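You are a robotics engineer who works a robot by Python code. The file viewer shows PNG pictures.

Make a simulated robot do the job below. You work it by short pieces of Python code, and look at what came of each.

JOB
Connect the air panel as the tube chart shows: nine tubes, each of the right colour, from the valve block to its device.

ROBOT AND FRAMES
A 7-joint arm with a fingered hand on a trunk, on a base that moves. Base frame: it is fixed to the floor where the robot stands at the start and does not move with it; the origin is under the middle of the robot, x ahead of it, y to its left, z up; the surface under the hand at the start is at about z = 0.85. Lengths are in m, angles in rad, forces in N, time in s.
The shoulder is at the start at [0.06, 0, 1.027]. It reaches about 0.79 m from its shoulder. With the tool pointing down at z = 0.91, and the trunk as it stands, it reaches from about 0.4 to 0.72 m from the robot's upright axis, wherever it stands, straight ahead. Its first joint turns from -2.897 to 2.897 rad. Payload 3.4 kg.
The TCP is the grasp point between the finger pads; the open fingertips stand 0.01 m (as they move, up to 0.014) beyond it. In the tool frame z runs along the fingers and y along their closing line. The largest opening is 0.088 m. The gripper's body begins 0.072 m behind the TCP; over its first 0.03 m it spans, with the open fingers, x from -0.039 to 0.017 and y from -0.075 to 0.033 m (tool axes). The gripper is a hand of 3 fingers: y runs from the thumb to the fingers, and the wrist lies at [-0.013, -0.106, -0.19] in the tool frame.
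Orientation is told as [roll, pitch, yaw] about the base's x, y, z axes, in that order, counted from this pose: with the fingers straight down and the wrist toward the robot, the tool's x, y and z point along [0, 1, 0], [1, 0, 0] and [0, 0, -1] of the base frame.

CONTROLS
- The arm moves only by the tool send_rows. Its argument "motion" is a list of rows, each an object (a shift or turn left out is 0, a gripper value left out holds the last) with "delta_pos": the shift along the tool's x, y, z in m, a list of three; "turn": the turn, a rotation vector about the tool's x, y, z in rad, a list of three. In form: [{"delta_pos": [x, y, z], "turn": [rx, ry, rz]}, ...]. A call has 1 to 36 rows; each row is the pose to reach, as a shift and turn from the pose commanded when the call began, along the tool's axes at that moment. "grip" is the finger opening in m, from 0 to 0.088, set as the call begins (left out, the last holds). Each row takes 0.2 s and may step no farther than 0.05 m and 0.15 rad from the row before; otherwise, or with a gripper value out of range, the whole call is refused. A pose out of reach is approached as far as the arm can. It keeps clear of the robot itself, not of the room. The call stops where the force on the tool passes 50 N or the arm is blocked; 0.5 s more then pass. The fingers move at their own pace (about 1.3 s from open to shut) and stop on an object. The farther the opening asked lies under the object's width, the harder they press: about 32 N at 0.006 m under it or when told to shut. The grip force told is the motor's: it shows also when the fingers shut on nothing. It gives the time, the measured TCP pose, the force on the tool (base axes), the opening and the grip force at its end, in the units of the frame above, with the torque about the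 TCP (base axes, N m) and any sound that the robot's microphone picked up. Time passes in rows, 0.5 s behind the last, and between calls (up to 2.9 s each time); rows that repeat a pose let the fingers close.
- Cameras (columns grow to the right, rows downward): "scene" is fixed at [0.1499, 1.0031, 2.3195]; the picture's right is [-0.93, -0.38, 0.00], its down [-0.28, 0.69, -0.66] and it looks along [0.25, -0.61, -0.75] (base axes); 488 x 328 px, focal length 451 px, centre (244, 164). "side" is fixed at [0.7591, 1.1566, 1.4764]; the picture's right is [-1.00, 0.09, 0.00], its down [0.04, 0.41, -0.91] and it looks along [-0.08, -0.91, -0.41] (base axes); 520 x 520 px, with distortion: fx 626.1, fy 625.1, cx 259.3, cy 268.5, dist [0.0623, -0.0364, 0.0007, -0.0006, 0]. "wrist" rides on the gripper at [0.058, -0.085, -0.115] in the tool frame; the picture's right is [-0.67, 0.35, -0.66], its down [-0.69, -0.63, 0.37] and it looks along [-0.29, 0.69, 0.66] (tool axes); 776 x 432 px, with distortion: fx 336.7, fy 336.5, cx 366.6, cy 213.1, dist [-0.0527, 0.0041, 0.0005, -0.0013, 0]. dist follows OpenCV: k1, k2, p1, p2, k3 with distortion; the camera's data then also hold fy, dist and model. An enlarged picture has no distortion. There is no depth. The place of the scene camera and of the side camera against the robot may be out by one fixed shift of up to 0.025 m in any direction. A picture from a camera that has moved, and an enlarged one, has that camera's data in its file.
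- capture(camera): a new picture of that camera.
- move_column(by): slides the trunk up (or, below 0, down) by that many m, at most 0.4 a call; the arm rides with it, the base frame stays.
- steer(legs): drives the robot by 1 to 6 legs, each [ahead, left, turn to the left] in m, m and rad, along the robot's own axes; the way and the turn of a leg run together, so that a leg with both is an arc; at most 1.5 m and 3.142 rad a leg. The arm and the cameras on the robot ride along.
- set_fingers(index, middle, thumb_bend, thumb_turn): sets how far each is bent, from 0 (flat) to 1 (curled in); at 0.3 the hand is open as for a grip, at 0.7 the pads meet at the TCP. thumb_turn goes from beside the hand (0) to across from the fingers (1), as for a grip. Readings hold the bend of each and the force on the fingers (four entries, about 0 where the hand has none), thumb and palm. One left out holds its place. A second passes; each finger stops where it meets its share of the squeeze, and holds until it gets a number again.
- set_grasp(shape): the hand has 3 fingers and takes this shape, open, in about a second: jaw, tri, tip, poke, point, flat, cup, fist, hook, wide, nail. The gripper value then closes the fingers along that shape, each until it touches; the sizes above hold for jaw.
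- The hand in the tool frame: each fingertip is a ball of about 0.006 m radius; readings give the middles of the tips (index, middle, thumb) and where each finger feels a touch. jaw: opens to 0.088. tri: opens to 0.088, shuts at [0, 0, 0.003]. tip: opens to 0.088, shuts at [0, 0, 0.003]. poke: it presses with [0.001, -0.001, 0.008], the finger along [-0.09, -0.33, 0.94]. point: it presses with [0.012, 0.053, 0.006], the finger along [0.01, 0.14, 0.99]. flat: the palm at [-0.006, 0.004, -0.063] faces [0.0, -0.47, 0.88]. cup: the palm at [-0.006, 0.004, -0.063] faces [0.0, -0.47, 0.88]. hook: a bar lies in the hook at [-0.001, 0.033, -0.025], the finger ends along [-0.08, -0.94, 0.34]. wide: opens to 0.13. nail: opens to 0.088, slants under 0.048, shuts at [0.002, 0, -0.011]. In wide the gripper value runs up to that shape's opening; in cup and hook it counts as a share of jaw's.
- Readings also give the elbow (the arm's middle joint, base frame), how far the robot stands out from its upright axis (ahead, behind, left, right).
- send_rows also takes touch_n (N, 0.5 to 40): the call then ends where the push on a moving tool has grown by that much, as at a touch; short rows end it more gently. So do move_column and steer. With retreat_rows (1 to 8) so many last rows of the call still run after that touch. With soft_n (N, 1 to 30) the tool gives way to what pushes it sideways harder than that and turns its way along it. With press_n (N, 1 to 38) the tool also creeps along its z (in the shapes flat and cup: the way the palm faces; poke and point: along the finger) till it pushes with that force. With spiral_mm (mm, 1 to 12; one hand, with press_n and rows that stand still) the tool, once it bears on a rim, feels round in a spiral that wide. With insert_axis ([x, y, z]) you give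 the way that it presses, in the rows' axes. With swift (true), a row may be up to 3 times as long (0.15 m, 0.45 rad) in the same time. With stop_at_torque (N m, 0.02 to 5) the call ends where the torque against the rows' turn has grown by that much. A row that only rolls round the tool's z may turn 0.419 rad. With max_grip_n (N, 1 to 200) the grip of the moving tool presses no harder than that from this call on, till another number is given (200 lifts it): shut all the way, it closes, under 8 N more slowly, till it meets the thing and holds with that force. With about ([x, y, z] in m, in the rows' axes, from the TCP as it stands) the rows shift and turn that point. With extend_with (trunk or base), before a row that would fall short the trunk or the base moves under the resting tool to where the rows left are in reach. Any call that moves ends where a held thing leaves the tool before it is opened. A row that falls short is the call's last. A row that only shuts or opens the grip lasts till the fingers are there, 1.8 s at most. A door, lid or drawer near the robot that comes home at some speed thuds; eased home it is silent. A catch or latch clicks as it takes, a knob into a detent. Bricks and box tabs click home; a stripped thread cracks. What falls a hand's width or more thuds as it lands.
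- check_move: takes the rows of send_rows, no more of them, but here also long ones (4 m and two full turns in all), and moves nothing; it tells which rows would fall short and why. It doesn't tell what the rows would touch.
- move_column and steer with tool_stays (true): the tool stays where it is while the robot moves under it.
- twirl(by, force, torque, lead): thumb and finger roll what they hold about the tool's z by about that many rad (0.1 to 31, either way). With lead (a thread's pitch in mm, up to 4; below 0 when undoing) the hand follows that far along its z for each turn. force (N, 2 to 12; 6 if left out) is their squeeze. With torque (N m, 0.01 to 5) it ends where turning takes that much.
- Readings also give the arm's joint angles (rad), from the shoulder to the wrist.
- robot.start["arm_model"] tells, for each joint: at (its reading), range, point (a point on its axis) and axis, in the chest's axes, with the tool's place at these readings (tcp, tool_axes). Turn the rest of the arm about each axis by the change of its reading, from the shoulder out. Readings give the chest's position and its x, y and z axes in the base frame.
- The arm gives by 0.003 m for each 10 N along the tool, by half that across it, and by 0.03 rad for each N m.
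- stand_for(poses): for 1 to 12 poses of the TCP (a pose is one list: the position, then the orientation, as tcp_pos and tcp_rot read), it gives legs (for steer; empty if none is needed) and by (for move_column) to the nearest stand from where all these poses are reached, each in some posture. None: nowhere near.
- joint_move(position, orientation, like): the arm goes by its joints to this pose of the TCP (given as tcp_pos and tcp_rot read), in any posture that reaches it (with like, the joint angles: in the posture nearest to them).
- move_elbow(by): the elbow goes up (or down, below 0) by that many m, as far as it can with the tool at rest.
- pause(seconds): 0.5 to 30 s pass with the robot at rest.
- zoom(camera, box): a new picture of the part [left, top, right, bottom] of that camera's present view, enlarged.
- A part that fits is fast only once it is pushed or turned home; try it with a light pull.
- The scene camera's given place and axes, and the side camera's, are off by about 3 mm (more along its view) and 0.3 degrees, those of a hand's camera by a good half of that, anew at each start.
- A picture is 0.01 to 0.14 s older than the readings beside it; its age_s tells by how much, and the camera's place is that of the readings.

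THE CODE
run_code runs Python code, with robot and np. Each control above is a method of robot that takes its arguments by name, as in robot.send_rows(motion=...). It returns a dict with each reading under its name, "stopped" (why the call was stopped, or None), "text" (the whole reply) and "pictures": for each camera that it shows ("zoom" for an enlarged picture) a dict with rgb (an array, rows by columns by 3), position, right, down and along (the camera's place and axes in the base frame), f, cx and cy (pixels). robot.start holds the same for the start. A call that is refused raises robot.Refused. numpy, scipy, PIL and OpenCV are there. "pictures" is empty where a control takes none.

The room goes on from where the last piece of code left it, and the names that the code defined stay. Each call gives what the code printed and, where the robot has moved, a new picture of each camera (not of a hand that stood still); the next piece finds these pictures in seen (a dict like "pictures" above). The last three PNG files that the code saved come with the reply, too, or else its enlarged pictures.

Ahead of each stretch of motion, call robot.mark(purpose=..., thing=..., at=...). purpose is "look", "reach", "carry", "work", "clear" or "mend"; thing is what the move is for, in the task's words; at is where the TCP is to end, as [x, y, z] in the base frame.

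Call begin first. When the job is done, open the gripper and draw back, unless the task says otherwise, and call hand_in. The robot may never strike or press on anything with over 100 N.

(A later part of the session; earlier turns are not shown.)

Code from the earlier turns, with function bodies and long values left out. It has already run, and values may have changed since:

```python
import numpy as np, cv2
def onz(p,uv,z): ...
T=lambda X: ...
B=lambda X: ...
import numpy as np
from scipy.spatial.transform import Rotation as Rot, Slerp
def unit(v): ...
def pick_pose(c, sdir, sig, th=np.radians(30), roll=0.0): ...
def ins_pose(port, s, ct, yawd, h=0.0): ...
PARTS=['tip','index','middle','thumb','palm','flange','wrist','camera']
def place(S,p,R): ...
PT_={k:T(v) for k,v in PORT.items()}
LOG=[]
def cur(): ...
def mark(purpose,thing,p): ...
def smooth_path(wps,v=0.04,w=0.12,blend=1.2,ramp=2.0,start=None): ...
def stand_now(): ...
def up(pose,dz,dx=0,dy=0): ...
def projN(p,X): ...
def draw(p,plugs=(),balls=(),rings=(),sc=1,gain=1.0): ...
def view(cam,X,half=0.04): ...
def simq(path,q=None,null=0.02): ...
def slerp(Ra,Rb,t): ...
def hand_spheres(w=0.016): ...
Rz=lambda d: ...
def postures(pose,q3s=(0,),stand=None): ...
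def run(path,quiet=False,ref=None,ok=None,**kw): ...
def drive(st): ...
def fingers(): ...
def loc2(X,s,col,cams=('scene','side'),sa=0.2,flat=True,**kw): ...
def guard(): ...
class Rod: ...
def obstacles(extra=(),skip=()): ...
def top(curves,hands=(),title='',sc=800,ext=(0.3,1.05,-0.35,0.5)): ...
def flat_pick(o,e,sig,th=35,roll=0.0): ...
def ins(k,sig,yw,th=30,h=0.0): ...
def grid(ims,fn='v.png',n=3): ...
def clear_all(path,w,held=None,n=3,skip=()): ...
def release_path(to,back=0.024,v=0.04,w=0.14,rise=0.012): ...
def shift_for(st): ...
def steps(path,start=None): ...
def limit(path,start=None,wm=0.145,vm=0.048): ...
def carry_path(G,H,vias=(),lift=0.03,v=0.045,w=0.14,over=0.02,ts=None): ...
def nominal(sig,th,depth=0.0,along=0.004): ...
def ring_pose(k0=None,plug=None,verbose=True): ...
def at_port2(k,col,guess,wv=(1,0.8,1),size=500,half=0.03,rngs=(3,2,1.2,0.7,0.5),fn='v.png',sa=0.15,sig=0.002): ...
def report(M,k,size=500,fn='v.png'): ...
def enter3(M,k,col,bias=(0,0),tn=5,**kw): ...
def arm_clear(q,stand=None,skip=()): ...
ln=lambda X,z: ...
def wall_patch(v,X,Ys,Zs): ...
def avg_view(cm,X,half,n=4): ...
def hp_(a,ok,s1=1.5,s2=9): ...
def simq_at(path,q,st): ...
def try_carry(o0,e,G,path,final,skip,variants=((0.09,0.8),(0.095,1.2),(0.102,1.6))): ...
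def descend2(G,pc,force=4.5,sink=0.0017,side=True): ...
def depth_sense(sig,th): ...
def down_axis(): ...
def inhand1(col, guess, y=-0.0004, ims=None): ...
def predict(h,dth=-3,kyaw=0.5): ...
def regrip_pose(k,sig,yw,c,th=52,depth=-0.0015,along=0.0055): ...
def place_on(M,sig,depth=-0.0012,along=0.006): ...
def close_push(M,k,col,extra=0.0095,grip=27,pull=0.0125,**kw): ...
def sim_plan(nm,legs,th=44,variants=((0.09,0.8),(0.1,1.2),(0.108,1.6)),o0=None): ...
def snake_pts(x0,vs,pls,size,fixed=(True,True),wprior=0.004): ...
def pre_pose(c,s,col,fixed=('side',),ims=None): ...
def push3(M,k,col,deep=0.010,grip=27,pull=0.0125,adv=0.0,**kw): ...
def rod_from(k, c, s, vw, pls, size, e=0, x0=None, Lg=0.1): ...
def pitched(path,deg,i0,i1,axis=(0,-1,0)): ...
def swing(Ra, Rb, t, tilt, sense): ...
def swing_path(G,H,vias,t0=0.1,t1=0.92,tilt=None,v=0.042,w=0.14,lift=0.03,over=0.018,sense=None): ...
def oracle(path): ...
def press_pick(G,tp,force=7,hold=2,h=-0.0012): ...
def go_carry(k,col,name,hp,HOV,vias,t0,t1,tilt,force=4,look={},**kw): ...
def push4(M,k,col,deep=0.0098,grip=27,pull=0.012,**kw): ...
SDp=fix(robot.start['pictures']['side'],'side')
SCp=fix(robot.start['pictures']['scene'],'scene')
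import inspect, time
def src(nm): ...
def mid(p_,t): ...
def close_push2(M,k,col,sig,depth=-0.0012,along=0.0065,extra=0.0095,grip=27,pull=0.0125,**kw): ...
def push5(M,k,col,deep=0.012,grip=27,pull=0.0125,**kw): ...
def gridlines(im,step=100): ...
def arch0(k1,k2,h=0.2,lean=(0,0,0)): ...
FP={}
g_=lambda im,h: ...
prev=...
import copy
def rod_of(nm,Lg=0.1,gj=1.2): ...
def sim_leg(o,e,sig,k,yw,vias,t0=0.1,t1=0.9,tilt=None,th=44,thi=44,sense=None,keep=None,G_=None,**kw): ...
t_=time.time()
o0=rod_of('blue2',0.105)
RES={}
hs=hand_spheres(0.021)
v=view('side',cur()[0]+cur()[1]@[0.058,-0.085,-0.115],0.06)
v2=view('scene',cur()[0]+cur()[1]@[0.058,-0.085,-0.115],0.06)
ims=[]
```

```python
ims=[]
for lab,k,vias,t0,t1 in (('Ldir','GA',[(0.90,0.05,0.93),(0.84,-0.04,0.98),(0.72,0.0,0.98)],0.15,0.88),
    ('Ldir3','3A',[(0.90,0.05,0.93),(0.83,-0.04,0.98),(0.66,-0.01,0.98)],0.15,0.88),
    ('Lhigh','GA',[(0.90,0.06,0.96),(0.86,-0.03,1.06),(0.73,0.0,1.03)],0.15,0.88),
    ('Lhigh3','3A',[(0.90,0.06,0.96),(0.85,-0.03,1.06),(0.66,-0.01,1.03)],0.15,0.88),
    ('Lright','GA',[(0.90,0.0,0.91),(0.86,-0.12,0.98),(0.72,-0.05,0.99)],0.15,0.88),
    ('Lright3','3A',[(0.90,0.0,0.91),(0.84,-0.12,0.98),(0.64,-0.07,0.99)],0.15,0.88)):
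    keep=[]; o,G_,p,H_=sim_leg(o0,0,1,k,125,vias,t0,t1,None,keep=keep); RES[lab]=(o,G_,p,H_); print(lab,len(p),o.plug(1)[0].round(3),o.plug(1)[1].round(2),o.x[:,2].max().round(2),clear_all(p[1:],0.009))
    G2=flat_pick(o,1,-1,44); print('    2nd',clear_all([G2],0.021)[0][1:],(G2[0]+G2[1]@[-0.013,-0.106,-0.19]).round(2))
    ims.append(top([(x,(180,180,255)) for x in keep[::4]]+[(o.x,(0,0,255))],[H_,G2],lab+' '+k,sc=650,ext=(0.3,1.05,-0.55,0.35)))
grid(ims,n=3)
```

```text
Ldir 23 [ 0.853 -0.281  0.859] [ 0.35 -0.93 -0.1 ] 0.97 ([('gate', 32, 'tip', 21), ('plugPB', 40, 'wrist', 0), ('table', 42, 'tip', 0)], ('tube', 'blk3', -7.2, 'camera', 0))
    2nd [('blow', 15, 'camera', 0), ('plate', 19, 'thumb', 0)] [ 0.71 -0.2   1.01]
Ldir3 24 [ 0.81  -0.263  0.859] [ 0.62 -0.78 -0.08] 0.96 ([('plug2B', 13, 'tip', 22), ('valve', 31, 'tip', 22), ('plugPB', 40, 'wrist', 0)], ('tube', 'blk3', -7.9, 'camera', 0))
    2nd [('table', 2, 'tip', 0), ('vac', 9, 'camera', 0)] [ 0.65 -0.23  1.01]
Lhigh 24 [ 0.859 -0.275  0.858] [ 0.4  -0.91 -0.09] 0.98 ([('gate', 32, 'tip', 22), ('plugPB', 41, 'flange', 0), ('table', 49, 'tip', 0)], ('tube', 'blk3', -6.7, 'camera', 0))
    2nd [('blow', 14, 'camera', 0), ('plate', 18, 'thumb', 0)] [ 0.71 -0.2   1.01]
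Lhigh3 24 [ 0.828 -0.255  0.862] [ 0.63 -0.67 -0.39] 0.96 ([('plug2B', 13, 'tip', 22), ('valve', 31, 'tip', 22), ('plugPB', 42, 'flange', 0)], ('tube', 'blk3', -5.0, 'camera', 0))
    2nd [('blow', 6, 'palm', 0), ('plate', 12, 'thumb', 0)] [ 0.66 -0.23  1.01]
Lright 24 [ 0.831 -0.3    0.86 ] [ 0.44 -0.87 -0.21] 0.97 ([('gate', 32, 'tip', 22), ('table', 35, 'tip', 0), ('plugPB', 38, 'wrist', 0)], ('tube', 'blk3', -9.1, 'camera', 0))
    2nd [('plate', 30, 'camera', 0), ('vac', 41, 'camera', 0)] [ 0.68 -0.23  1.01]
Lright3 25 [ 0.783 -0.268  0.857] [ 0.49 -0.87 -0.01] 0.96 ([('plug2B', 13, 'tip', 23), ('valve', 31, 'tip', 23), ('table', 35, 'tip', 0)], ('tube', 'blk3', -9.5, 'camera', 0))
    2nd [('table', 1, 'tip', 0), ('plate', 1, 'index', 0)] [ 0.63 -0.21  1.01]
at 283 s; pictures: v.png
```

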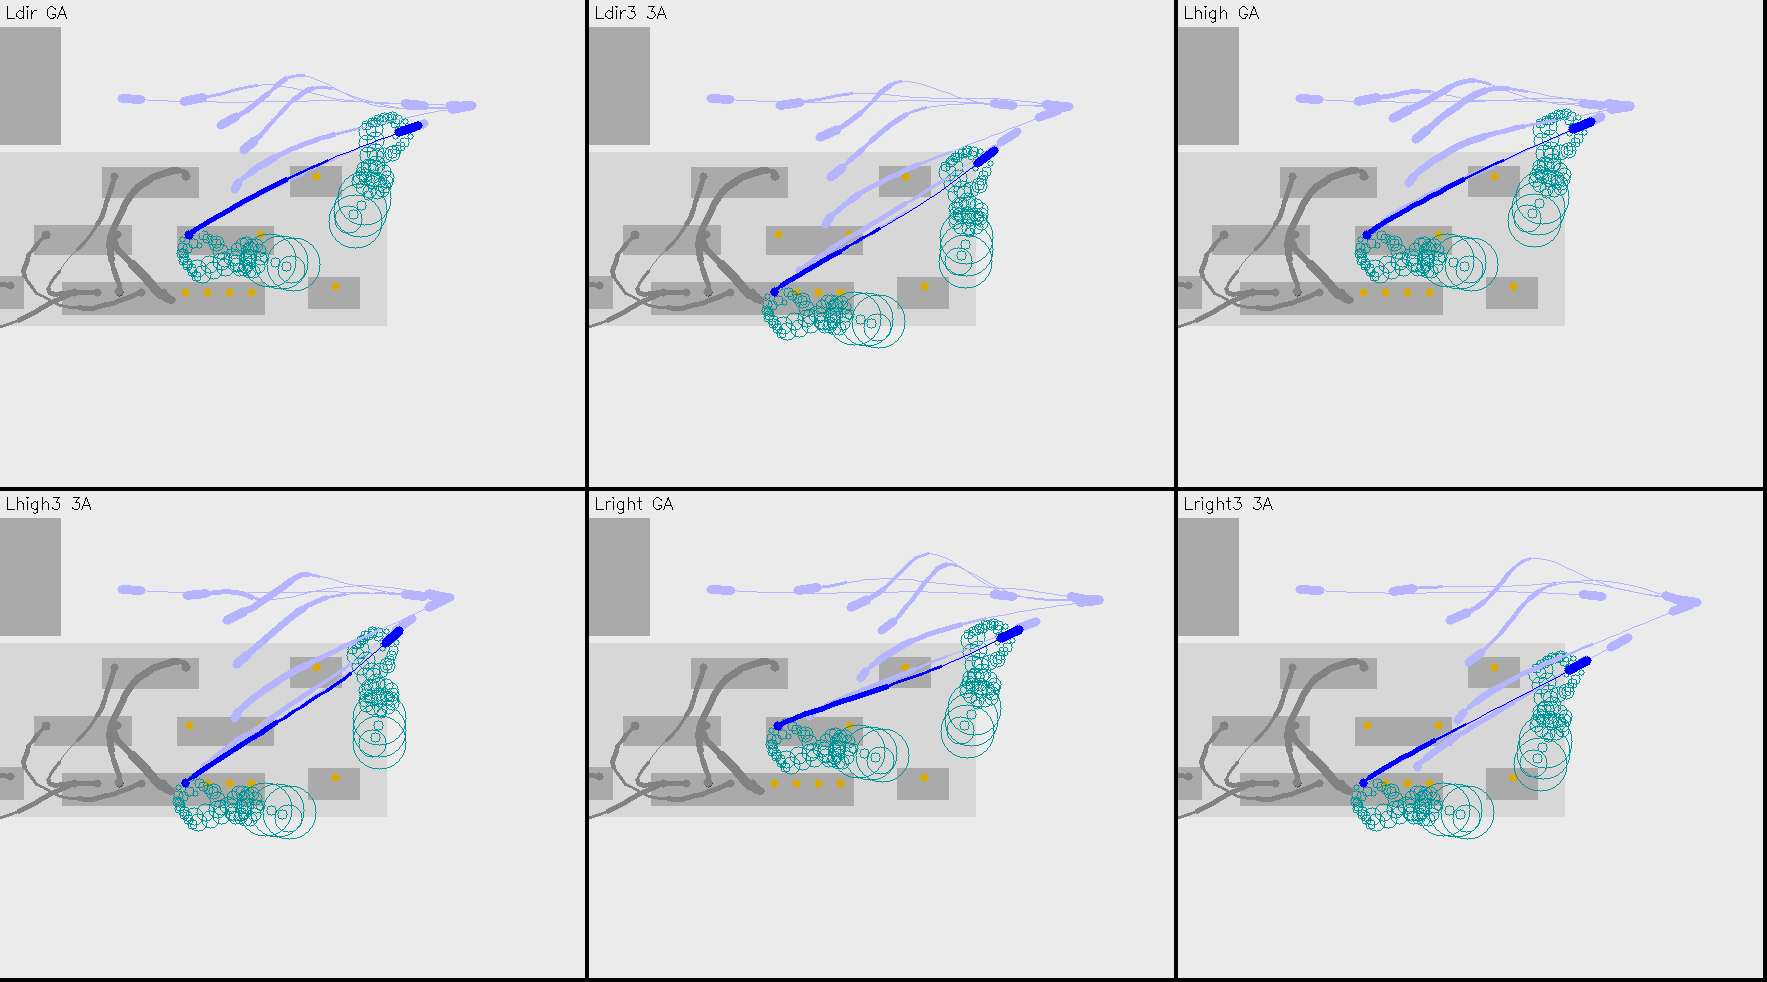

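```python
V3b=((0.09,0.8),(0.102,1.2),(0.112,1.6))
def variants(o,V=V3b):
    for Lg,gj in V:
        q=copy.deepcopy(o); q.EI=Lg**3; q.GJ=gj*Lg**3/0.405; yield q
ims=[]; o1=RES['Ldir'][0]; o1.obs=obstacles(extra=(),skip=('blue2',))
for lab,yw,vias,t0,t1,tilt in (('a',-10,[(0.78,-0.25,0.97),(0.63,-0.05,0.98)],0.1,0.85,56),
    ('b',-10,[(0.74,-0.28,0.97),(0.58,-0.12,0.98)],0.1,0.85,56),
    ('c',-10,[(0.78,-0.22,0.99),(0.62,-0.02,1.0)],0.5,0.97,56),
    ('d',-10,[(0.74,-0.28,0.97),(0.56,-0.12,0.98)],0.55,0.97,56),
    ('e',-10,[(0.80,-0.2,1.0),(0.66,-0.02,1.03)],0.05,0.5,56),
    ('f',-30,[(0.74,-0.28,0.97),(0.56,-0.12,0.98)],0.3,0.9,56)):
    cs=[]
    for q,col in zip(variants(o1),((255,0,0),(0,0,0),(0,0,255))):
        keep=[]; o,G_,p,H_=sim_leg(q,1,-1,'3A',yw,vias,t0,t1,tilt,keep=keep); cs.append((o.x,col)); print(lab,len(p),'zmax',o.x[:,2].max().round(2),'mid',o.x[14].round(2),'tw',round(np.degrees(o.th)),end=' | ')
        if col==(0,0,0): cs=[(x,(200,200,255)) for x in keep[::4]]+cs
    print(clear_all(p[1:],0.009))
    ims.append(top(cs,[H_],lab,sc=750,ext=(0.35,0.98,-0.42,0.35)))
grid(ims,n=3)
```

```text
a 19 zmax 0.98 mid [0.56 0.17 0.96] tw -90 | a 19 zmax 1.08 mid [0.6  0.11 1.08] tw -136 | a 19 zmax 1.07 mid [ 0.69 -0.02  1.06] tw -113 | ([('plug2B', 21, 'tip', 17), ('valve', 31, 'tip', 17), ('blow', 46, 'camera', 0)], ('tube', 'blk1', 23.2, 'tip', 16))
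b 19 zmax 0.98 mid [0.56 0.17 0.96] tw -91 | b 19 zmax 1.08 mid [0.6  0.11 1.08] tw -136 | b 19 zmax 1.07 mid [ 0.69 -0.02  1.06] tw -113 | ([('plug2B', 21, 'tip', 17), ('valve', 31, 'tip', 17), ('gate', 50, 'middle', 17)], ('tube', 'blk1', 23.5, 'tip', 16))
c 22 zmax 0.98 mid [0.57 0.18 0.96] tw -106 | c 22 zmax 1.08 mid [0.6  0.11 1.08] tw -136 | c 22 zmax 1.08 mid [0.59 0.11 1.08] tw -119 | ([('plug2B', 21, 'tip', 20), ('valve', 31, 'tip', 20), ('blow', 45, 'camera', 0)], ('tube', 'blk1', 22.9, 'tip', 19))
d 23 zmax 0.98 mid [0.57 0.18 0.96] tw -106 | d 23 zmax 1.08 mid [0.6  0.11 1.08] tw -136 | d 23 zmax 1.08 mid [0.59 0.11 1.08] tw -119 | ([('plug2B', 21, 'tip', 21), ('valve', 31, 'tip', 21), ('gate', 50, 'middle', 21)], ('tube', 'blk1', 23.5, 'tip', 20))
e 23 zmax 0.98 mid [0.57 0.18 0.96] tw -106 | e 23 zmax 1.03 mid [ 0.7  -0.05  1.02] tw -115 | e 23 zmax 1.07 mid [ 0.69 -0.02  1.06] tw -113 | ([('plug2B', 21, 'tip', 21), ('valve', 31, 'tip', 21), ('blow', 33, 'camera', 0)], ('tube', 'blk1', 22.5, 'tip', 20))
f 21 zmax 0.98 mid [0.58 0.18 0.97] tw -100 | f 21 zmax 1.08 mid [0.61 0.12 1.08] tw -127 | f 21 zmax 1.08 mid [0.67 0.   1.08] tw -115 | ([('plug2B', 18, 'tip', 19), ('valve', 31, 'tip', 19), ('plug2A', 50, 'tip', 19)], ('tube', 'blk1', 20.1, 'tip', 18))
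at 283 s; pictures: v.png
```

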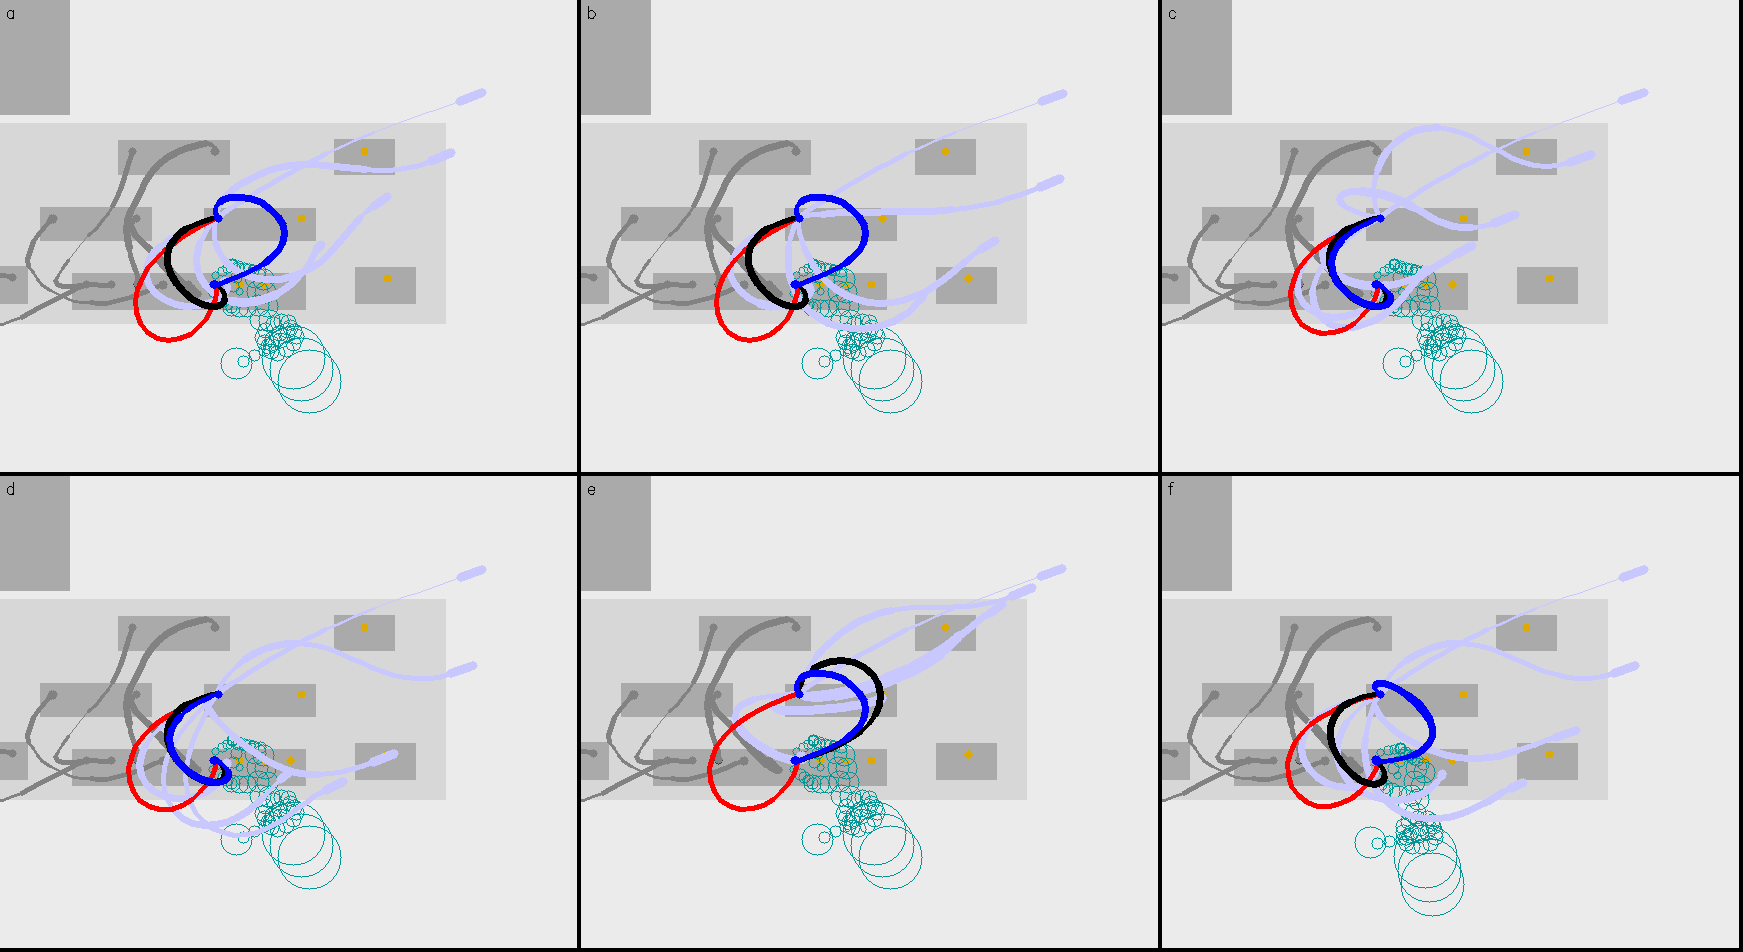

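```python
c,s=FP['blue2L']
for th in (42,44,46):
  for dyaw in (0,-5,5):
    G=pick_pose(c,Rz(dyaw)@s,1,np.radians(th),0.01); r_=clear_all([G],0.021,n=3); print(th,dyaw,r_[0][1:],r_[1][1:4])
G=pick_pose(c,s,1,np.radians(44),0.01)
for dx,dy,dz in ((0,-0.01,0.01),(0,-0.02,0.02),(0,-0.03,0.025),(0.005,-0.03,0.025),(0.01,-0.04,0.03),(0.015,-0.06,0.04),(0.02,-0.08,0.05),(0.01,-0.11,0.07),(0,-0.14,0.09),(0.0,0,0.02),(0.01,0,0.03)):
    r_=clear_all([up(G,dz,dx,dy)],0.021,n=3); print(dx,dy,dz,r_[0][:2],r_[1][1:4])
ST=(0.215,-0.04,-0.02)
HG=ins('GA',1,125,44,0.02)
for P in (G,HG): 
    for q in postures(P,(0,0.8,1.5),stand=ST): print(q.round(2),arm_clear(q,ST))
    print()
```

```text
42 0 [('plugPB', 10, 'wrist', 0), ('push', 18, 'wrist', 0)] ('blk3', 5.2, 'camera')
42 -5 [('table', 1, 'tip', 0), ('push', 12, 'wrist', 0)] ('blk3', -3.5, 'wrist')
42 5 [('plugPB', 21, 'wrist', 0), ('push', 26, 'wrist', 0)] ('blk3', 0.6, 'camera')
44 0 [('plugPB', 11, 'wrist', 0), ('push', 16, 'wrist', 0)] ('blk3', 2.2, 'camera')
44 -5 [('table', 1, 'tip', 0), ('push', 9, 'wrist', 0)] ('blk3', -0.7, 'wrist')
44 5 [('plugPB', 23, 'wrist', 0), ('push', 24, 'wrist', 0)] ('blk3', -1.8, 'camera')
46 0 [('plugPB', 12, 'wrist', 0), ('push', 14, 'wrist', 0)] ('blk3', -0.9, 'camera')
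46 -5 [('table', 1, 'tip', 0), ('push', 7, 'wrist', 0)] ('blk3', 2.2, 'wrist')
46 5 [('push', 23, 'wrist', 0), ('plugPB', 24, 'wrist', 0)] ('blk3', -3.7, 'camera')
0 -0.01 0.01 [('table', 11, 'tip', 0), ('plugPB', 21, 'wrist', 0)] ('blk3', -9.9, 'camera')
0 -0.02 0.02 [('table', 21, 'tip', 0), ('plugPB', 33, 'wrist', 0)] ('blk3', -14.2, 'camera')
0 -0.03 0.025 [('table', 26, 'tip', 0), ('plugPB', 43, 'wrist', 0)] ('blk3', -7.1, 'camera')
0.005 -0.03 0.025 [('table', 26, 'tip', 0), ('plugPB', 45, 'wrist', 0)] ('blk3', -3.9, 'camera')
0.01 -0.04 0.03 [('table', 31, 'tip', 0), ('plugPB', 57, 'wrist', 0)] ('blk3', 7.7, 'camera')
0.015 -0.06 0.04 [('table', 41, 'tip', 0), ('blow', 70, 'wrist', 0)] ('blk3', 29.3, 'camera')
0.02 -0.08 0.05 [('table', 51, 'tip', 0), ('blow', 72, 'wrist', 0)] ('blk3', 51.5, 'camera')
0.01 -0.11 0.07 [('table', 71, 'tip', 0), ('blow', 80, 'wrist', 0)] ('blk3', 83.5, 'camera')
0 -0.14 0.09 [('table', 91, 'tip', 0), ('blow', 92, 'flange', 0)] ('blk3', 105.7, 'thumb')
0.0 0 0.02 [('plugPB', 20, 'wrist', 0), ('table', 21, 'tip', 0)] ('blk3', -7.2, 'camera')
0.01 0 0.03 [('table', 31, 'tip', 0), ('plugPB', 32, 'wrist', 0)] ('blk3', -1.5, 'camera')
[-0.09  1.28  0.    0.99  1.5   0.57 -0.94] ((22, 'blk3'), 'elbow', array([ 0.53, -0.02,  1.16]))
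[-0.09  1.28  0.    0.99 -1.64 -0.57  2.2 ] ((22, 'blk3'), 'elbow', array([ 0.53, -0.02,  1.16]))
[ 0.3   1.44  0.8   0.99  0.26  0.29 -0.4 ] ((23, 'blk3'), 'elbow', array([ 0.53, -0.1 ,  1.13]))
[ 0.46  1.81  1.5   0.99 -1.27  0.47  0.44] ((23, 'blk3'), 'elbow', array([ 0.51, -0.13,  1.05]))
[ 0.46  1.81  1.5   0.99  1.87 -0.47 -2.7 ] ((23, 'blk3'), 'elbow', array([ 0.51, -0.13,  1.05]))

[ 0.14  0.57  0.    1.98 -1.94 -1.1  -0.37] ((152, 'blk1'), 'elbow', array([ 0.44, -0.07,  1.32]))
[ 0.84  0.76  0.8   1.98 -2.45 -0.77 -0.08] ((155, 'blk1'), 'elbow', array([ 0.42, -0.17,  1.29]))
[ 1.25  1.65  1.5   1.98 -0.88  0.86 -2.07] ((156, 'blk1'), 'elbow', array([ 0.39, -0.28,  1.09]))
at 283 s; pictures: none, as the robot has not moved
```

```python
ST=(0.215,-0.04,stand_now()[2]); sh=shift_for(ST); p,R=cur()
P1=(np.array([0.885,-0.04,0.965]),G[1]); P1s=sh(P1)
path1=release_path([(np.array([0.60,0.025,0.985]),slerp(R,G[1],0.12)),(np.array([0.665,-0.015,0.99]),slerp(R,G[1],0.6)),P1s])
print(len(path1),clear_all(path1[2:],0.021),clear_all(path1[5:],0.021),oracle(path1))
Q=simq(path1); print(Q[::3].round(2),Q[-1].round(2)); print([arm_clear(q[:7])[0] for q in Q[::3]])
drv=[(P1s[0]+(P1[0]-P1s[0])*t,G[1]) for t in np.linspace(0,1,8)]; print('drive',clear_all(drv,0.021))
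PRE=up(G,0.027,0.013,-0.004)
path2=limit(smooth_path([up(G,0.06,0.028,-0.09),up(G,0.036,0.03,-0.025),PRE],start=P1,v=0.04,blend=0.7),P1)
for P in path2: r_=clear_all([P],0.021); print((P[0]-G[0]).round(3),r_[0][:2],r_[1][1:4])
Q2=simq_at(path2+[G],Q[-1,:7],ST); print(Q2[[0,-2,-1]].round(2),[arm_clear(q[:7],ST) for q in Q2[[0,-2,-1]]])
```

```text
22 ([('plug2B', 4, 'tip', 0), ('plug2A', 19, 'tip', 0), ('valve', 30, 'tip', 0)], ('tube', 'blk1', 2.5, 'middle', 0)) ([('gate', 61, 'tip', 15), ('rodP', 63, 'tip', 16), ('plugPB', 73, 'tip', 16)], ('tube', 'blk1', 34.2, 'index', 0)) every row is in reach
[[ 0.93  1.64  1.49  1.6  -0.85  0.96 -2.04  0.  ]
 [ 1.03  1.4   1.41  1.65 -0.52  0.93 -2.1   0.  ]
 [ 1.03  1.21  1.26  1.52 -0.1   0.96 -2.03  0.  ]
 [ 0.92  1.09  1.02  1.42  0.27  0.93 -1.91  0.  ]
 [ 0.79  1.    0.77  1.35  0.6   0.92 -1.72  0.  ]
 [ 0.63  0.98  0.52  1.27  0.84  0.89 -1.45  0.  ]
 [ 0.48  1.01  0.34  1.16  0.97  0.84 -1.08  0.  ]
 [ 0.38  1.05  0.23  1.06  0.98  0.8  -0.74  0.  ]] [ 0.38  1.05  0.23  1.06  0.98  0.8  -0.74  0.  ]
[(100, 'blk1'), (145, 'blk1'), (202, 'blk1'), (217, 'blk1'), (229, 'blk1'), (228, 'blk1'), (217, 'blk1'), (207, 'blk1')]
drive ([('gate', 61, 'tip', 0), ('rodP', 63, 'tip', 0), ('blow', 70, 'middle', 3)], ('tube', 'blk3', 74.9, 'tip', 1))
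[-0.008 -0.174  0.102] [('blow', 98, 'thumb', 0), ('table', 102, 'tip', 0)] ('blk3', 122.3, 'tip')
[ 0.001 -0.153  0.091] [('table', 92, 'tip', 0), ('blow', 93, 'flange', 0)] ('blk3', 114.6, 'thumb')
[ 0.013 -0.124  0.077] [('table', 78, 'tip', 0), ('blow', 87, 'wrist', 0)] ('blk3', 99.8, 'camera')
[ 0.023 -0.095  0.063] [('table', 64, 'tip', 0), ('blow', 81, 'wrist', 0)] ('blk3', 71.3, 'camera')
[ 0.027 -0.064  0.051] [('table', 51, 'tip', 0), ('wall', 78, 'index', 0)] ('blk3', 43.8, 'camera')
[ 0.025 -0.033  0.039] [('table', 39, 'tip', 0), ('plugPB', 65, 'wrist', 0)] ('blk3', 18.3, 'camera')
[ 0.017 -0.011  0.03 ] [('table', 30, 'tip', 0), ('plugPB', 42, 'wrist', 0)] ('blk3', 3.4, 'camera')
[ 0.013 -0.004  0.027] [('table', 28, 'tip', 0), ('plugPB', 34, 'wrist', 0)] ('blk3', 0.2, 'camera')
[[ 0.36  1.07  0.22  1.05  0.98  0.79 -0.73  0.  ]
 [ 0.05  1.28  0.27  0.92  1.07  0.48 -0.72  0.  ]
 [ 0.09  1.31  0.34  0.98  1.13  0.42 -0.86  0.  ]] [((216, 'blk1'), 'elbow', array([ 0.51, -0.13,  1.21])), ((35, 'blk3'), 'elbow', array([ 0.53, -0.05,  1.16])), ((22, 'blk3'), 'elbow', array([ 0.54, -0.06,  1.15]))]
at 283 s; pictures: scene, wrist, side
```

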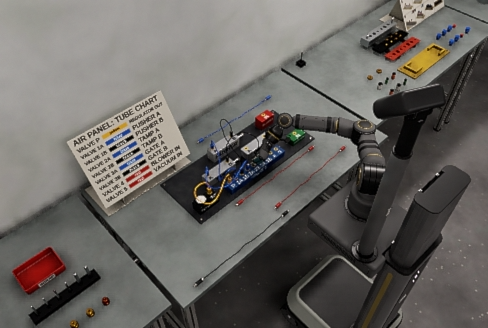

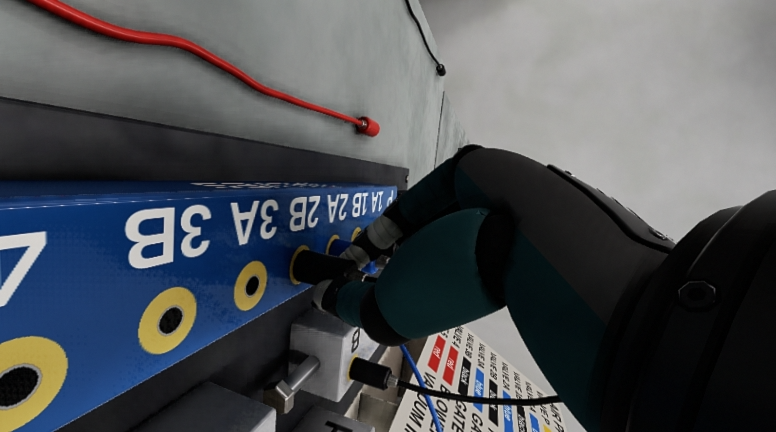

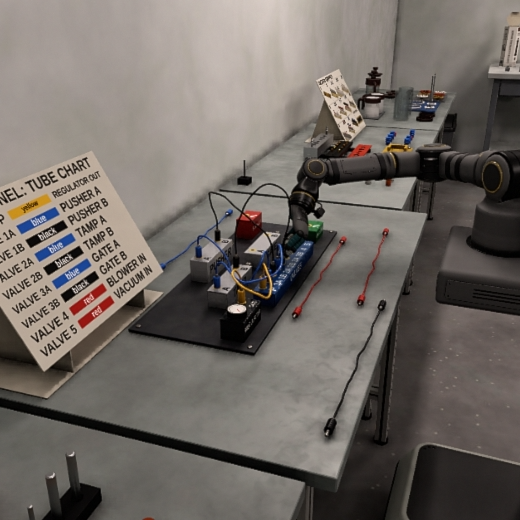

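```python
mark('clear','black plug in valve port 2B',P1s[0])
r=run(path1,grip=0.021)
mark('reach','left end of the far blue tube',G[0])
drive(ST); print(cur()[0])
```

```text
t 287.6 stop None | tcp [ 0.7365 -0.0189  0.9662] F [-0.9  0.3 -0.1] w 0.0218 gf 0.0 | chest z 1.1185 q [ 0.8   1.43  1.25  1.04 -0.45  0.68 -0.07]
   err mm [-1.9  1.6  1.2] mrad [3.5 5.1 1.8]
t 289.2 stop None | tcp [ 0.8831 -0.0372  0.9658] F [ 0.8 -0.2  0.2] w 0.0218 gf 0.1 | chest z 1.1192 q [ 0.8   1.44  1.25  1.04 -0.45  0.68 -0.08]
stand [ 0.2148 -0.0407 -0.0162]
[ 0.8831 -0.0372  0.9658]
at 289 s; pictures: scene, wrist, side
```

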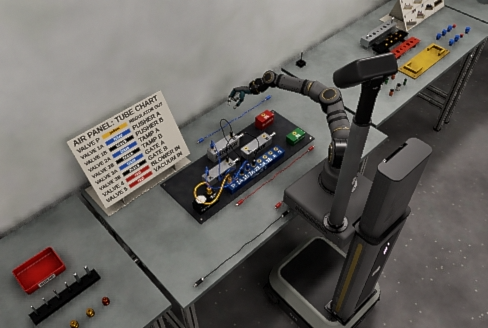

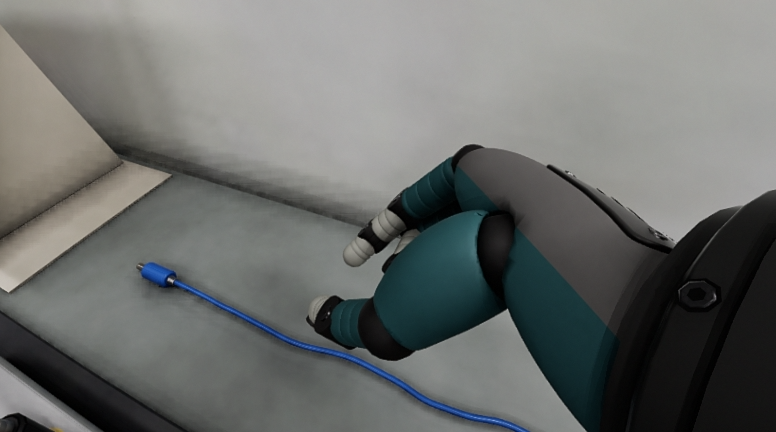

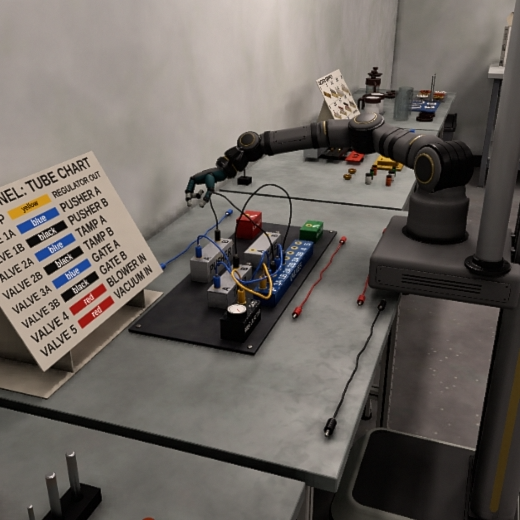

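```python
c,s,vs=loc2(FP['blue2L'][0],FP['blue2L'][1],'blue',cams=('scene','wrist')); 
G=pick_pose(FP['blue2L'][0],Rz(1)@FP['blue2L'][1],1,np.radians(43),0.01); PRE=up(G,0.027,0.013,-0.004)
path2=limit(smooth_path([up(G,0.06,0.028,-0.09),up(G,0.036,0.03,-0.025),PRE],v=0.04,blend=0.7))
print(len(path2),clear_all(path2,0.021),oracle(path2+[G]))
r=run(path2)
ims=[]; tp,c2,s2=pre_pose(*FP['blue2L'],'blue',fixed=('scene',),ims=ims); grid(ims,n=2)
```

```text
plug [0.8958 0.1472 0.8577] [ 0.0051  1.     -0.0008]
8 ([('table', 28, 'tip', 7), ('plugPB', 36, 'wrist', 7), ('push', 48, 'wrist', 7)], ('tube', 'blk3', 1.1, 'camera', 7)) every row is in reach
t 291.9 stop None | tcp [0.9098 0.1377 0.8893] F [-0.2  1.  -0.2] w 0.0218 gf 0.2 | chest z 1.1192 q [ 0.35  1.55  1.1   0.87 -0.46  0.41  0.05]
   err mm [0.9 0.5 2.3] mrad [ 3.3 -2.8 -0.7]
plug [0.8953 0.1472 0.8585] [-0.0182  0.9998  0.0005] hand shift [-0.7  0.2 -0.4] plug shift [ 0.4 -0. ]
at 292 s; pictures: scene, wrist, side, v.png
```

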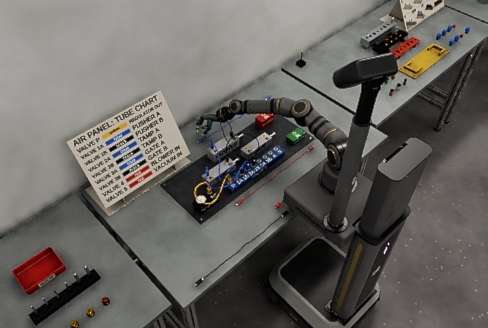

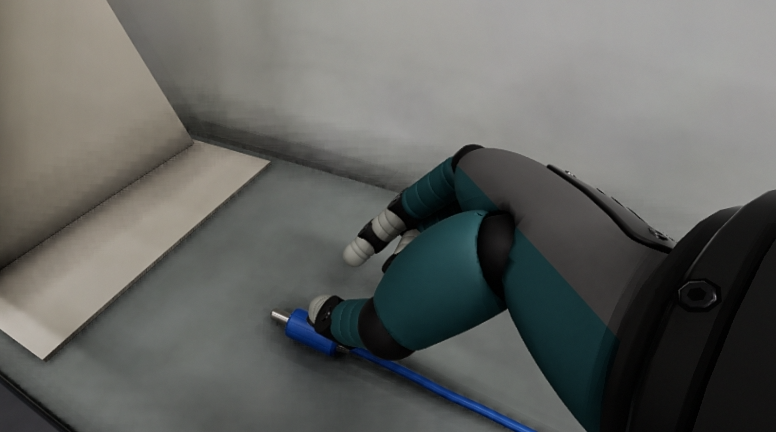

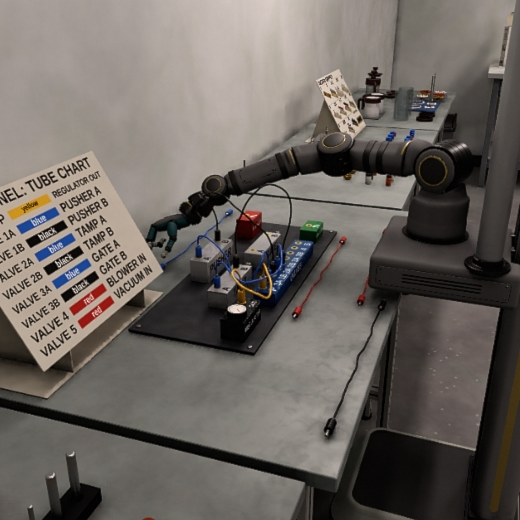

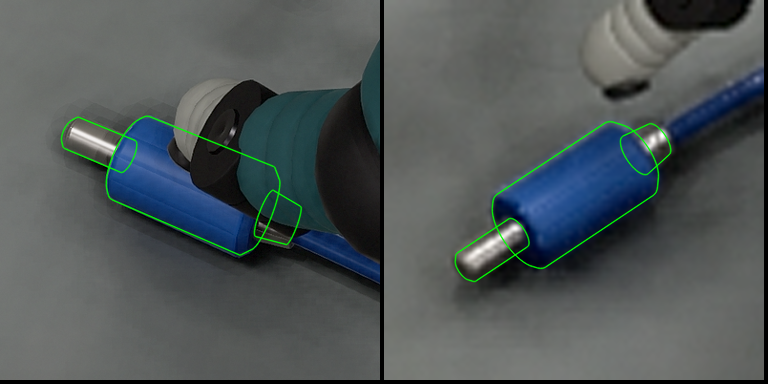

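```python
def press_pick(G,tp,force=7,hold=2,h=-0.0012,prof=((0.15,0.35),(0.45,0.8),(0.72,1),(0.9,1),(1,1))):
    d=tp[0]-G[0]
    path=[(G[0]+[d[0]*(1-k),d[1]*(1-k),h+(d[2]-h)*(1-t)],slerp(tp[1],G[1],k)) for t,k in prof]
    r=run(path,ref=tp); fingers(); f=r['contact_force'][2]; fi,ft=r['finger forces'][0],r['finger forces'][4]; f=max(f*0.5+(fi+ft)*0.5,0)
    if f>14: raise RuntimeError('standing on something')
    P=cur(); dz=float(np.clip((6.5-f)*0.00042,0.0,0.0027)); P2=up(P,-dz)
    if f>1.0 and min(fi,ft)<0.3:   # rock the other finger down
        sg=1 if fi<ft else -1; pv=P2[0]+P[1]@[0,-sg*0.019,0.009]; ax=unit(np.cross(P[1][:,1]*sg,[0,0,-1.])); Rr=Rot.from_rotvec(ax*0.025).as_matrix(); P2=(pv+Rr@(P2[0]-pv)+[0,0,0.0004],Rr@P[1])
    r=run([P2]*hold,grip=0.0,max_grip_n=force); fingers()
G=pick_pose(c2,Rz(0.5)@s2,1,np.radians(43),0.015); print(clear_all([G],0.021))
press_pick(G,tp,prof=((0.12,0.45),(0.38,0.9),(0.7,1),(0.9,1),(1,1)))
ims=[]; hg=inhand1('blue',nominal(1,43,0,0.005),ims=ims); grid(ims,n=1)
```

```text
([('table', 1, 'tip', 0), ('plugPB', 9, 'wrist', 0), ('push', 16, 'wrist', 0)], ('tube', 'blk3', 4.1, 'camera', 0))
t 293.2 stop None | tcp [0.8961 0.1403 0.8605] F [ 0.3 -0.2  0.3] w 0.0218 gf 0.0 | chest z 1.1192 q [ 0.38  1.56  1.05  0.98 -0.47  0.29  0.08]
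   err mm [ 0.1 -0.4  1.3] mrad [-1.9 -4.1  3.8]
   tips [[0.0004, 0.0164, 0.0026], [0.0003, -0.017, 0.002]] touch None [0.0, 0.0, 0.1, 0.0, 0.0, 0.0]
t 294.2 stop None | tcp [0.8951 0.1397 0.8584] F [-0.3  0.4  2.2] w 0.012 gf 7.5 | chest z 1.1192 q [ 0.38  1.56  1.05  0.98 -0.47  0.29  0.07]
   err mm [-0.9 -0.6  0.6] mrad [-0.1  2.  -2. ]
   tips [[0.001, 0.0082, 0.0031], [0.0018, -0.0142, 0.0026]] touch [[0.0014, 0.0048, 0.0031], None, [0.0003, -0.0114, 0.0054]] [3.9, 0.0, 0.0, 0.1, 6.5, 0.0]
in hand: theta 42.9 yaw 1.8 along 6.3 depth 1.2 raw y -1.0 rawdepth 0.6
at 294 s; pictures: scene, wrist, side, v.png
```

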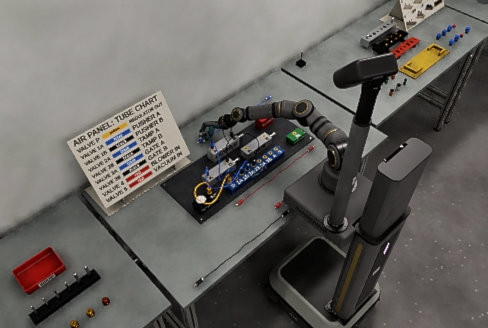

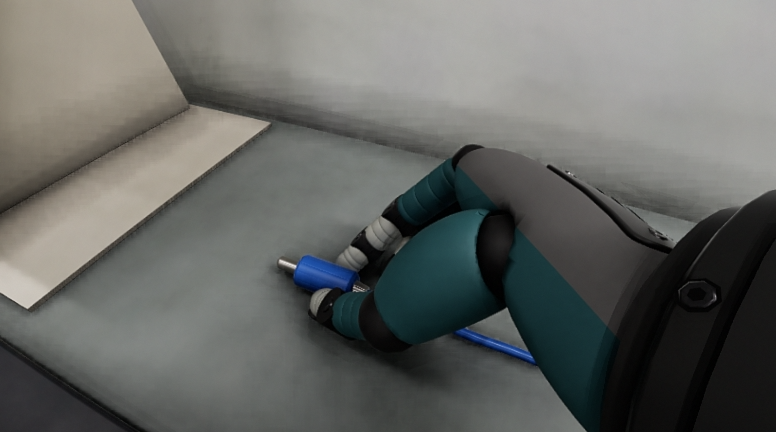

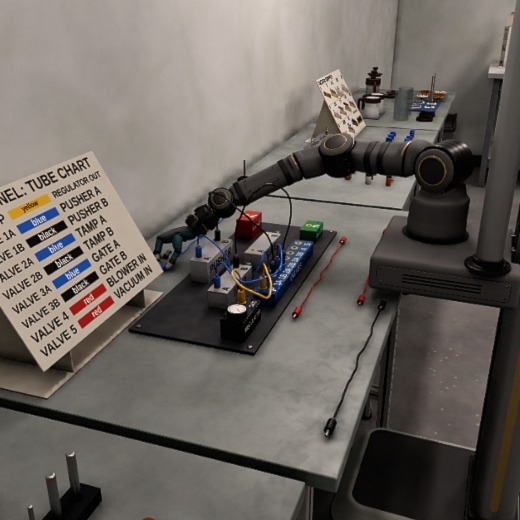

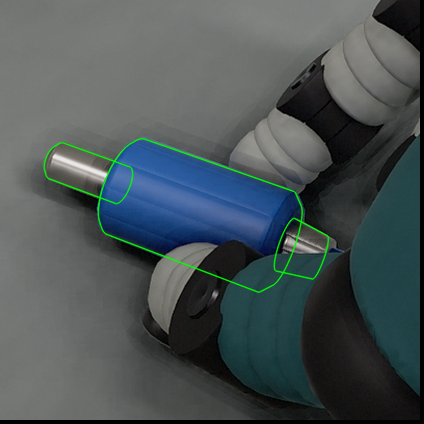

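```python
hp=nominal(1,44,0.0003,0.006); HOV=ins_pose(PT_['GA'],*hp,122,0.02); Gn=cur()
vias=[(0.917,0.132,0.88),(0.918,0.06,0.915),(0.85,-0.045,0.975),(0.72,-0.005,0.978)]
p=swing_path(Gn,HOV,vias,0.17,0.9,None,lift=0.008); print(len(p),oracle(p))
for P in p[:6]: r_=clear_all([P],0.009); print((P[0]-Gn[0]).round(3),r_[0][:2],r_[1][1:4])
print(clear_all(p[6:],0.009,hp),clear_all([up(HOV,-0.03)],0.009)); Q=simq(p); print(Q[::4].round(2)); print([arm_clear(q[:7])[0] for q in Q[::3]])
cs=[]
for q,col in zip(variants(o0),((255,0,0),(0,0,0),(0,0,255))):
  for mu in (0.4,0.9):
    o=copy.deepcopy(q); o.mu=mu; o.carry(0,[Gn]+p+[up(HOV,-0.02)],settle=160); cs.append((o.x,col)); G2=flat_pick(o,1,-1,44); print(o.plug(1)[0].round(3),o.plug(1)[1].round(2),clear_all([G2],0.021)[0][1:])
grid([top(cs,[HOV],'',sc=800,ext=(0.35,1.05,-0.45,0.35))],n=1)
```

```text
22 every row is in reach
[ 0.012 -0.005  0.015] [('table', 14, 'tip', 0), ('plugPB', 25, 'wrist', 0)] ('blk3', 0.2, 'camera')
[ 0.022 -0.034  0.035] [('table', 34, 'tip', 0), ('plugPB', 59, 'wrist', 0)] ('blk3', 11.8, 'camera')
[ 0.022 -0.066  0.05 ] [('table', 49, 'tip', 0), ('blow', 77, 'wrist', 0)] ('blk3', 36.2, 'camera')
[ 0.017 -0.088  0.061] [('table', 59, 'tip', 0), ('blow', 76, 'wrist', 0)] ('blk3', 55.3, 'camera')
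[ 0.007 -0.105  0.071] [('table', 68, 'tip', 0), ('blow', 78, 'wrist', 0)] ('blk3', 74.7, 'camera')
[-0.003 -0.12   0.08 ] [('table', 76, 'tip', 0), ('blow', 84, 'wrist', 0)] ('blk3', 92.5, 'thumb')
([('gate', 9, 'tip', 15), ('rodT', 47, 'tip', 15), ('push', 51, 'tip', 13)], ('tube', 'blk1', 37.6, 'index', 15)) ([('gate', 3, 'tip', 0), ('rodT', 35, 'tip', 0), ('plug2B', 38, 'index', 0)], ('tube', 'blk1', 39.2, 'index', 0))
[[ 0.36  1.53  1.03  0.93 -0.39  0.33  0.04  0.  ]
 [ 0.59  1.44  1.08  0.98 -0.12  0.54 -0.62  0.  ]
 [ 0.77  1.33  1.07  1.1   0.12  0.75 -1.34  0.  ]
 [ 0.89  1.15  0.97  1.33  0.34  0.88 -2.01  0.  ]
 [ 0.99  0.9   0.91  1.7   0.5   0.89 -2.68  0.  ]
 [ 1.03  0.86  1.02  2.01  0.47  0.66 -3.    0.  ]]
[(30, 'blk3'), (126, 'blk3'), (184, 'blk3'), (235, 'blk3'), (245, 'blk3'), (243, 'blk3'), (204, 'blk1'), (152, 'blk1')]
[ 0.861 -0.275  0.857] [ 0.31 -0.95  0.05] [('blow', 1, 'camera', 0), ('plate', 17, 'thumb', 0)]
[ 0.874 -0.279  0.857] [ 0.37 -0.93  0.05] [('table', 0, 'tip', 0), ('plate', 22, 'thumb', 0)]
[ 0.852 -0.275  0.857] [ 0.25 -0.97  0.05] [('blow', 4, 'camera', 0), ('plate', 14, 'thumb', 0)]
[ 0.859 -0.284  0.858] [ 0.35 -0.93 -0.05] [('blow', 11, 'camera', 0), ('plate', 20, 'thumb', 0)]
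[ 0.843 -0.279  0.858] [ 0.28 -0.96 -0.1 ] [('blow', 15, 'camera', 0), ('plate', 16, 'thumb', 0)]
[ 0.856 -0.282  0.859] [ 0.37 -0.92 -0.13] [('blow', 16, 'camera', 0), ('plate', 20, 'thumb', 0)]
at 294 s; pictures: scene, wrist, side, v.png
```

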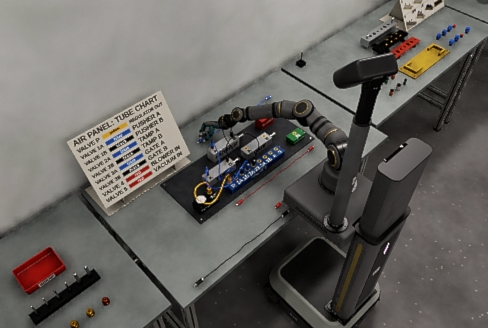

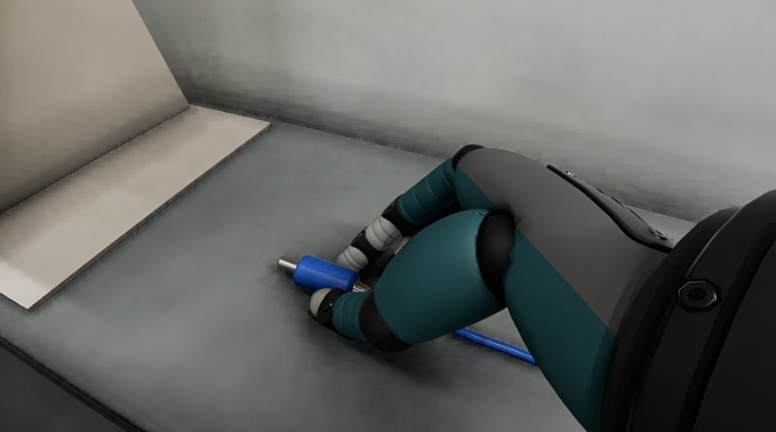

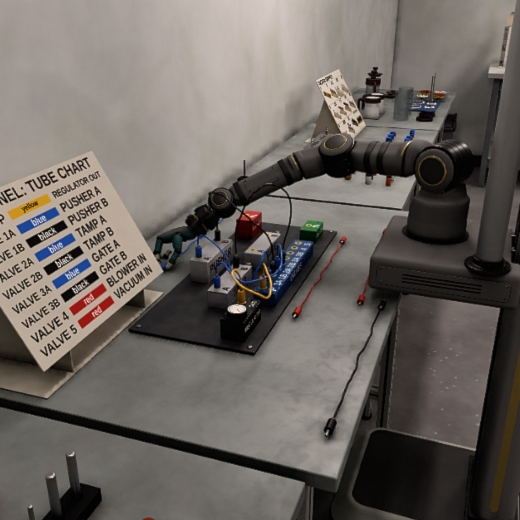

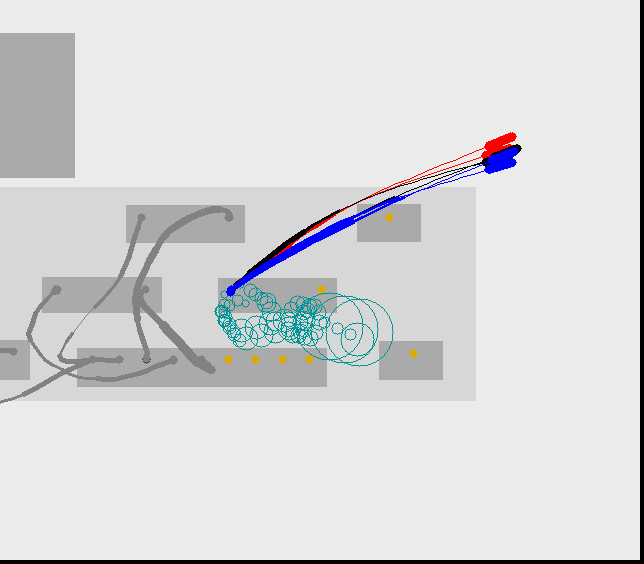

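```python
HOV=ins_pose(PT_['GA'],*hp,118,0.02)
for vias in ([(0.917,0.132,0.88),(0.915,0.04,0.91),(0.86,-0.09,0.975),(0.715,-0.04,0.985)],[(0.917,0.132,0.88),(0.915,0.05,0.91),(0.85,-0.06,0.975),(0.72,-0.05,0.985),(0.665,0.02,0.975)],[(0.917,0.132,0.88),(0.915,0.03,0.905),(0.86,-0.11,0.97),(0.71,-0.07,0.985),(0.675,0.02,0.975)]):
    p=swing_path(Gn,HOV,vias,0.17,0.9,None,lift=0.008); print(len(p),oracle(p+[up(HOV,-0.035)]),clear_all(p[4:],0.009,hp))
    for q in variants(o0):
      for mu in (0.4,0.9):
        o=copy.deepcopy(q); o.mu=mu; o.carry(0,[Gn]+p+[up(HOV,-0.02)],settle=160); G2=flat_pick(o,1,-1,44); print('  ',o.plug(1)[0].round(3),o.plug(1)[1].round(2),[a[:3] for a in clear_all([G2],0.021)[0] if a[0]!='table'])
```

```text
23 every row is in reach ([('gate', 9, 'tip', 18), ('rodT', 47, 'tip', 18), ('plug2B', 50, 'index', 18)], ('tube', 'blk1', 34.1, 'index', 18))
   [ 0.855 -0.278  0.857] [ 0.26 -0.97  0.05] [('blow', 2, 'camera'), ('plate', 16, 'thumb')]
   [ 0.876 -0.281  0.857] [ 0.42 -0.91  0.01] [('blow', 7, 'camera'), ('plate', 23, 'thumb')]
   [ 0.843 -0.28   0.857] [ 0.24 -0.97  0.  ] [('blow', 11, 'camera'), ('plate', 16, 'thumb')]
   [ 0.859 -0.285  0.858] [ 0.35 -0.94 -0.05] [('blow', 11, 'camera'), ('plate', 20, 'thumb')]
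   [ 0.827 -0.301  0.86 ] [ 0.43 -0.88 -0.23] [('plate', 29, 'index'), ('vac', 38, 'camera')]
   [ 0.852 -0.285  0.859] [ 0.34 -0.93 -0.14] [('blow', 16, 'camera'), ('plate', 21, 'thumb')]
23 every row is in reach ([('gate', 9, 'tip', 18), ('rodT', 47, 'tip', 18), ('plug2B', 50, 'index', 18)], ('tube', 'blk1', 34.1, 'index', 18))
   [ 0.858 -0.277  0.857] [ 0.3  -0.95  0.03] [('blow', 3, 'camera'), ('plate', 16, 'thumb')]
   [ 0.874 -0.28   0.857] [ 0.46 -0.89  0.01] [('blow', 15, 'camera'), ('plate', 22, 'thumb')]
   [ 0.832 -0.296  0.86 ] [ 0.52 -0.83 -0.18] [('plate', 27, 'index'), ('vac', 40, 'camera')]
   [ 0.86  -0.284  0.859] [ 0.4  -0.91 -0.11] [('blow', 19, 'camera'), ('plate', 21, 'thumb')]
   [ 0.828 -0.299  0.86 ] [ 0.47 -0.86 -0.22] [('plate', 28, 'index'), ('vac', 37, 'camera')]
   [ 0.854 -0.296  0.86 ] [ 0.49 -0.84 -0.25] [('plate', 30, 'camera'), ('blow', 49, 'camera')]
23 every row is in reach ([('gate', 9, 'tip', 18), ('blow', 39, 'tip', 8), ('rodT', 47, 'tip', 18)], ('tube', 'blk1', 34.1, 'index', 18))
   [ 0.841 -0.303  0.858] [ 0.61 -0.79 -0.09] [('plate', 29, 'camera'), ('blow', 54, 'palm')]
   [ 0.875 -0.279  0.857] [ 0.42 -0.91  0.02] [('blow', 5, 'camera'), ('plate', 22, 'thumb')]
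   [ 0.828 -0.309  0.859] [ 0.53 -0.83 -0.16] [('plate', 28, 'index'), ('vac', 44, 'camera')]
   [ 0.859 -0.287  0.859] [ 0.4  -0.91 -0.12] [('blow', 20, 'camera'), ('plate', 22, 'thumb')]
   [ 0.816 -0.302  0.86 ] [ 0.42 -0.88 -0.21] [('plate', 24, 'index'), ('vac', 28, 'camera')]
   [ 0.854 -0.297  0.86 ] [ 0.47 -0.85 -0.25] [('plate', 30, 'camera'), ('blow', 46, 'camera')]
at 294 s; pictures: scene, wrist, side
```

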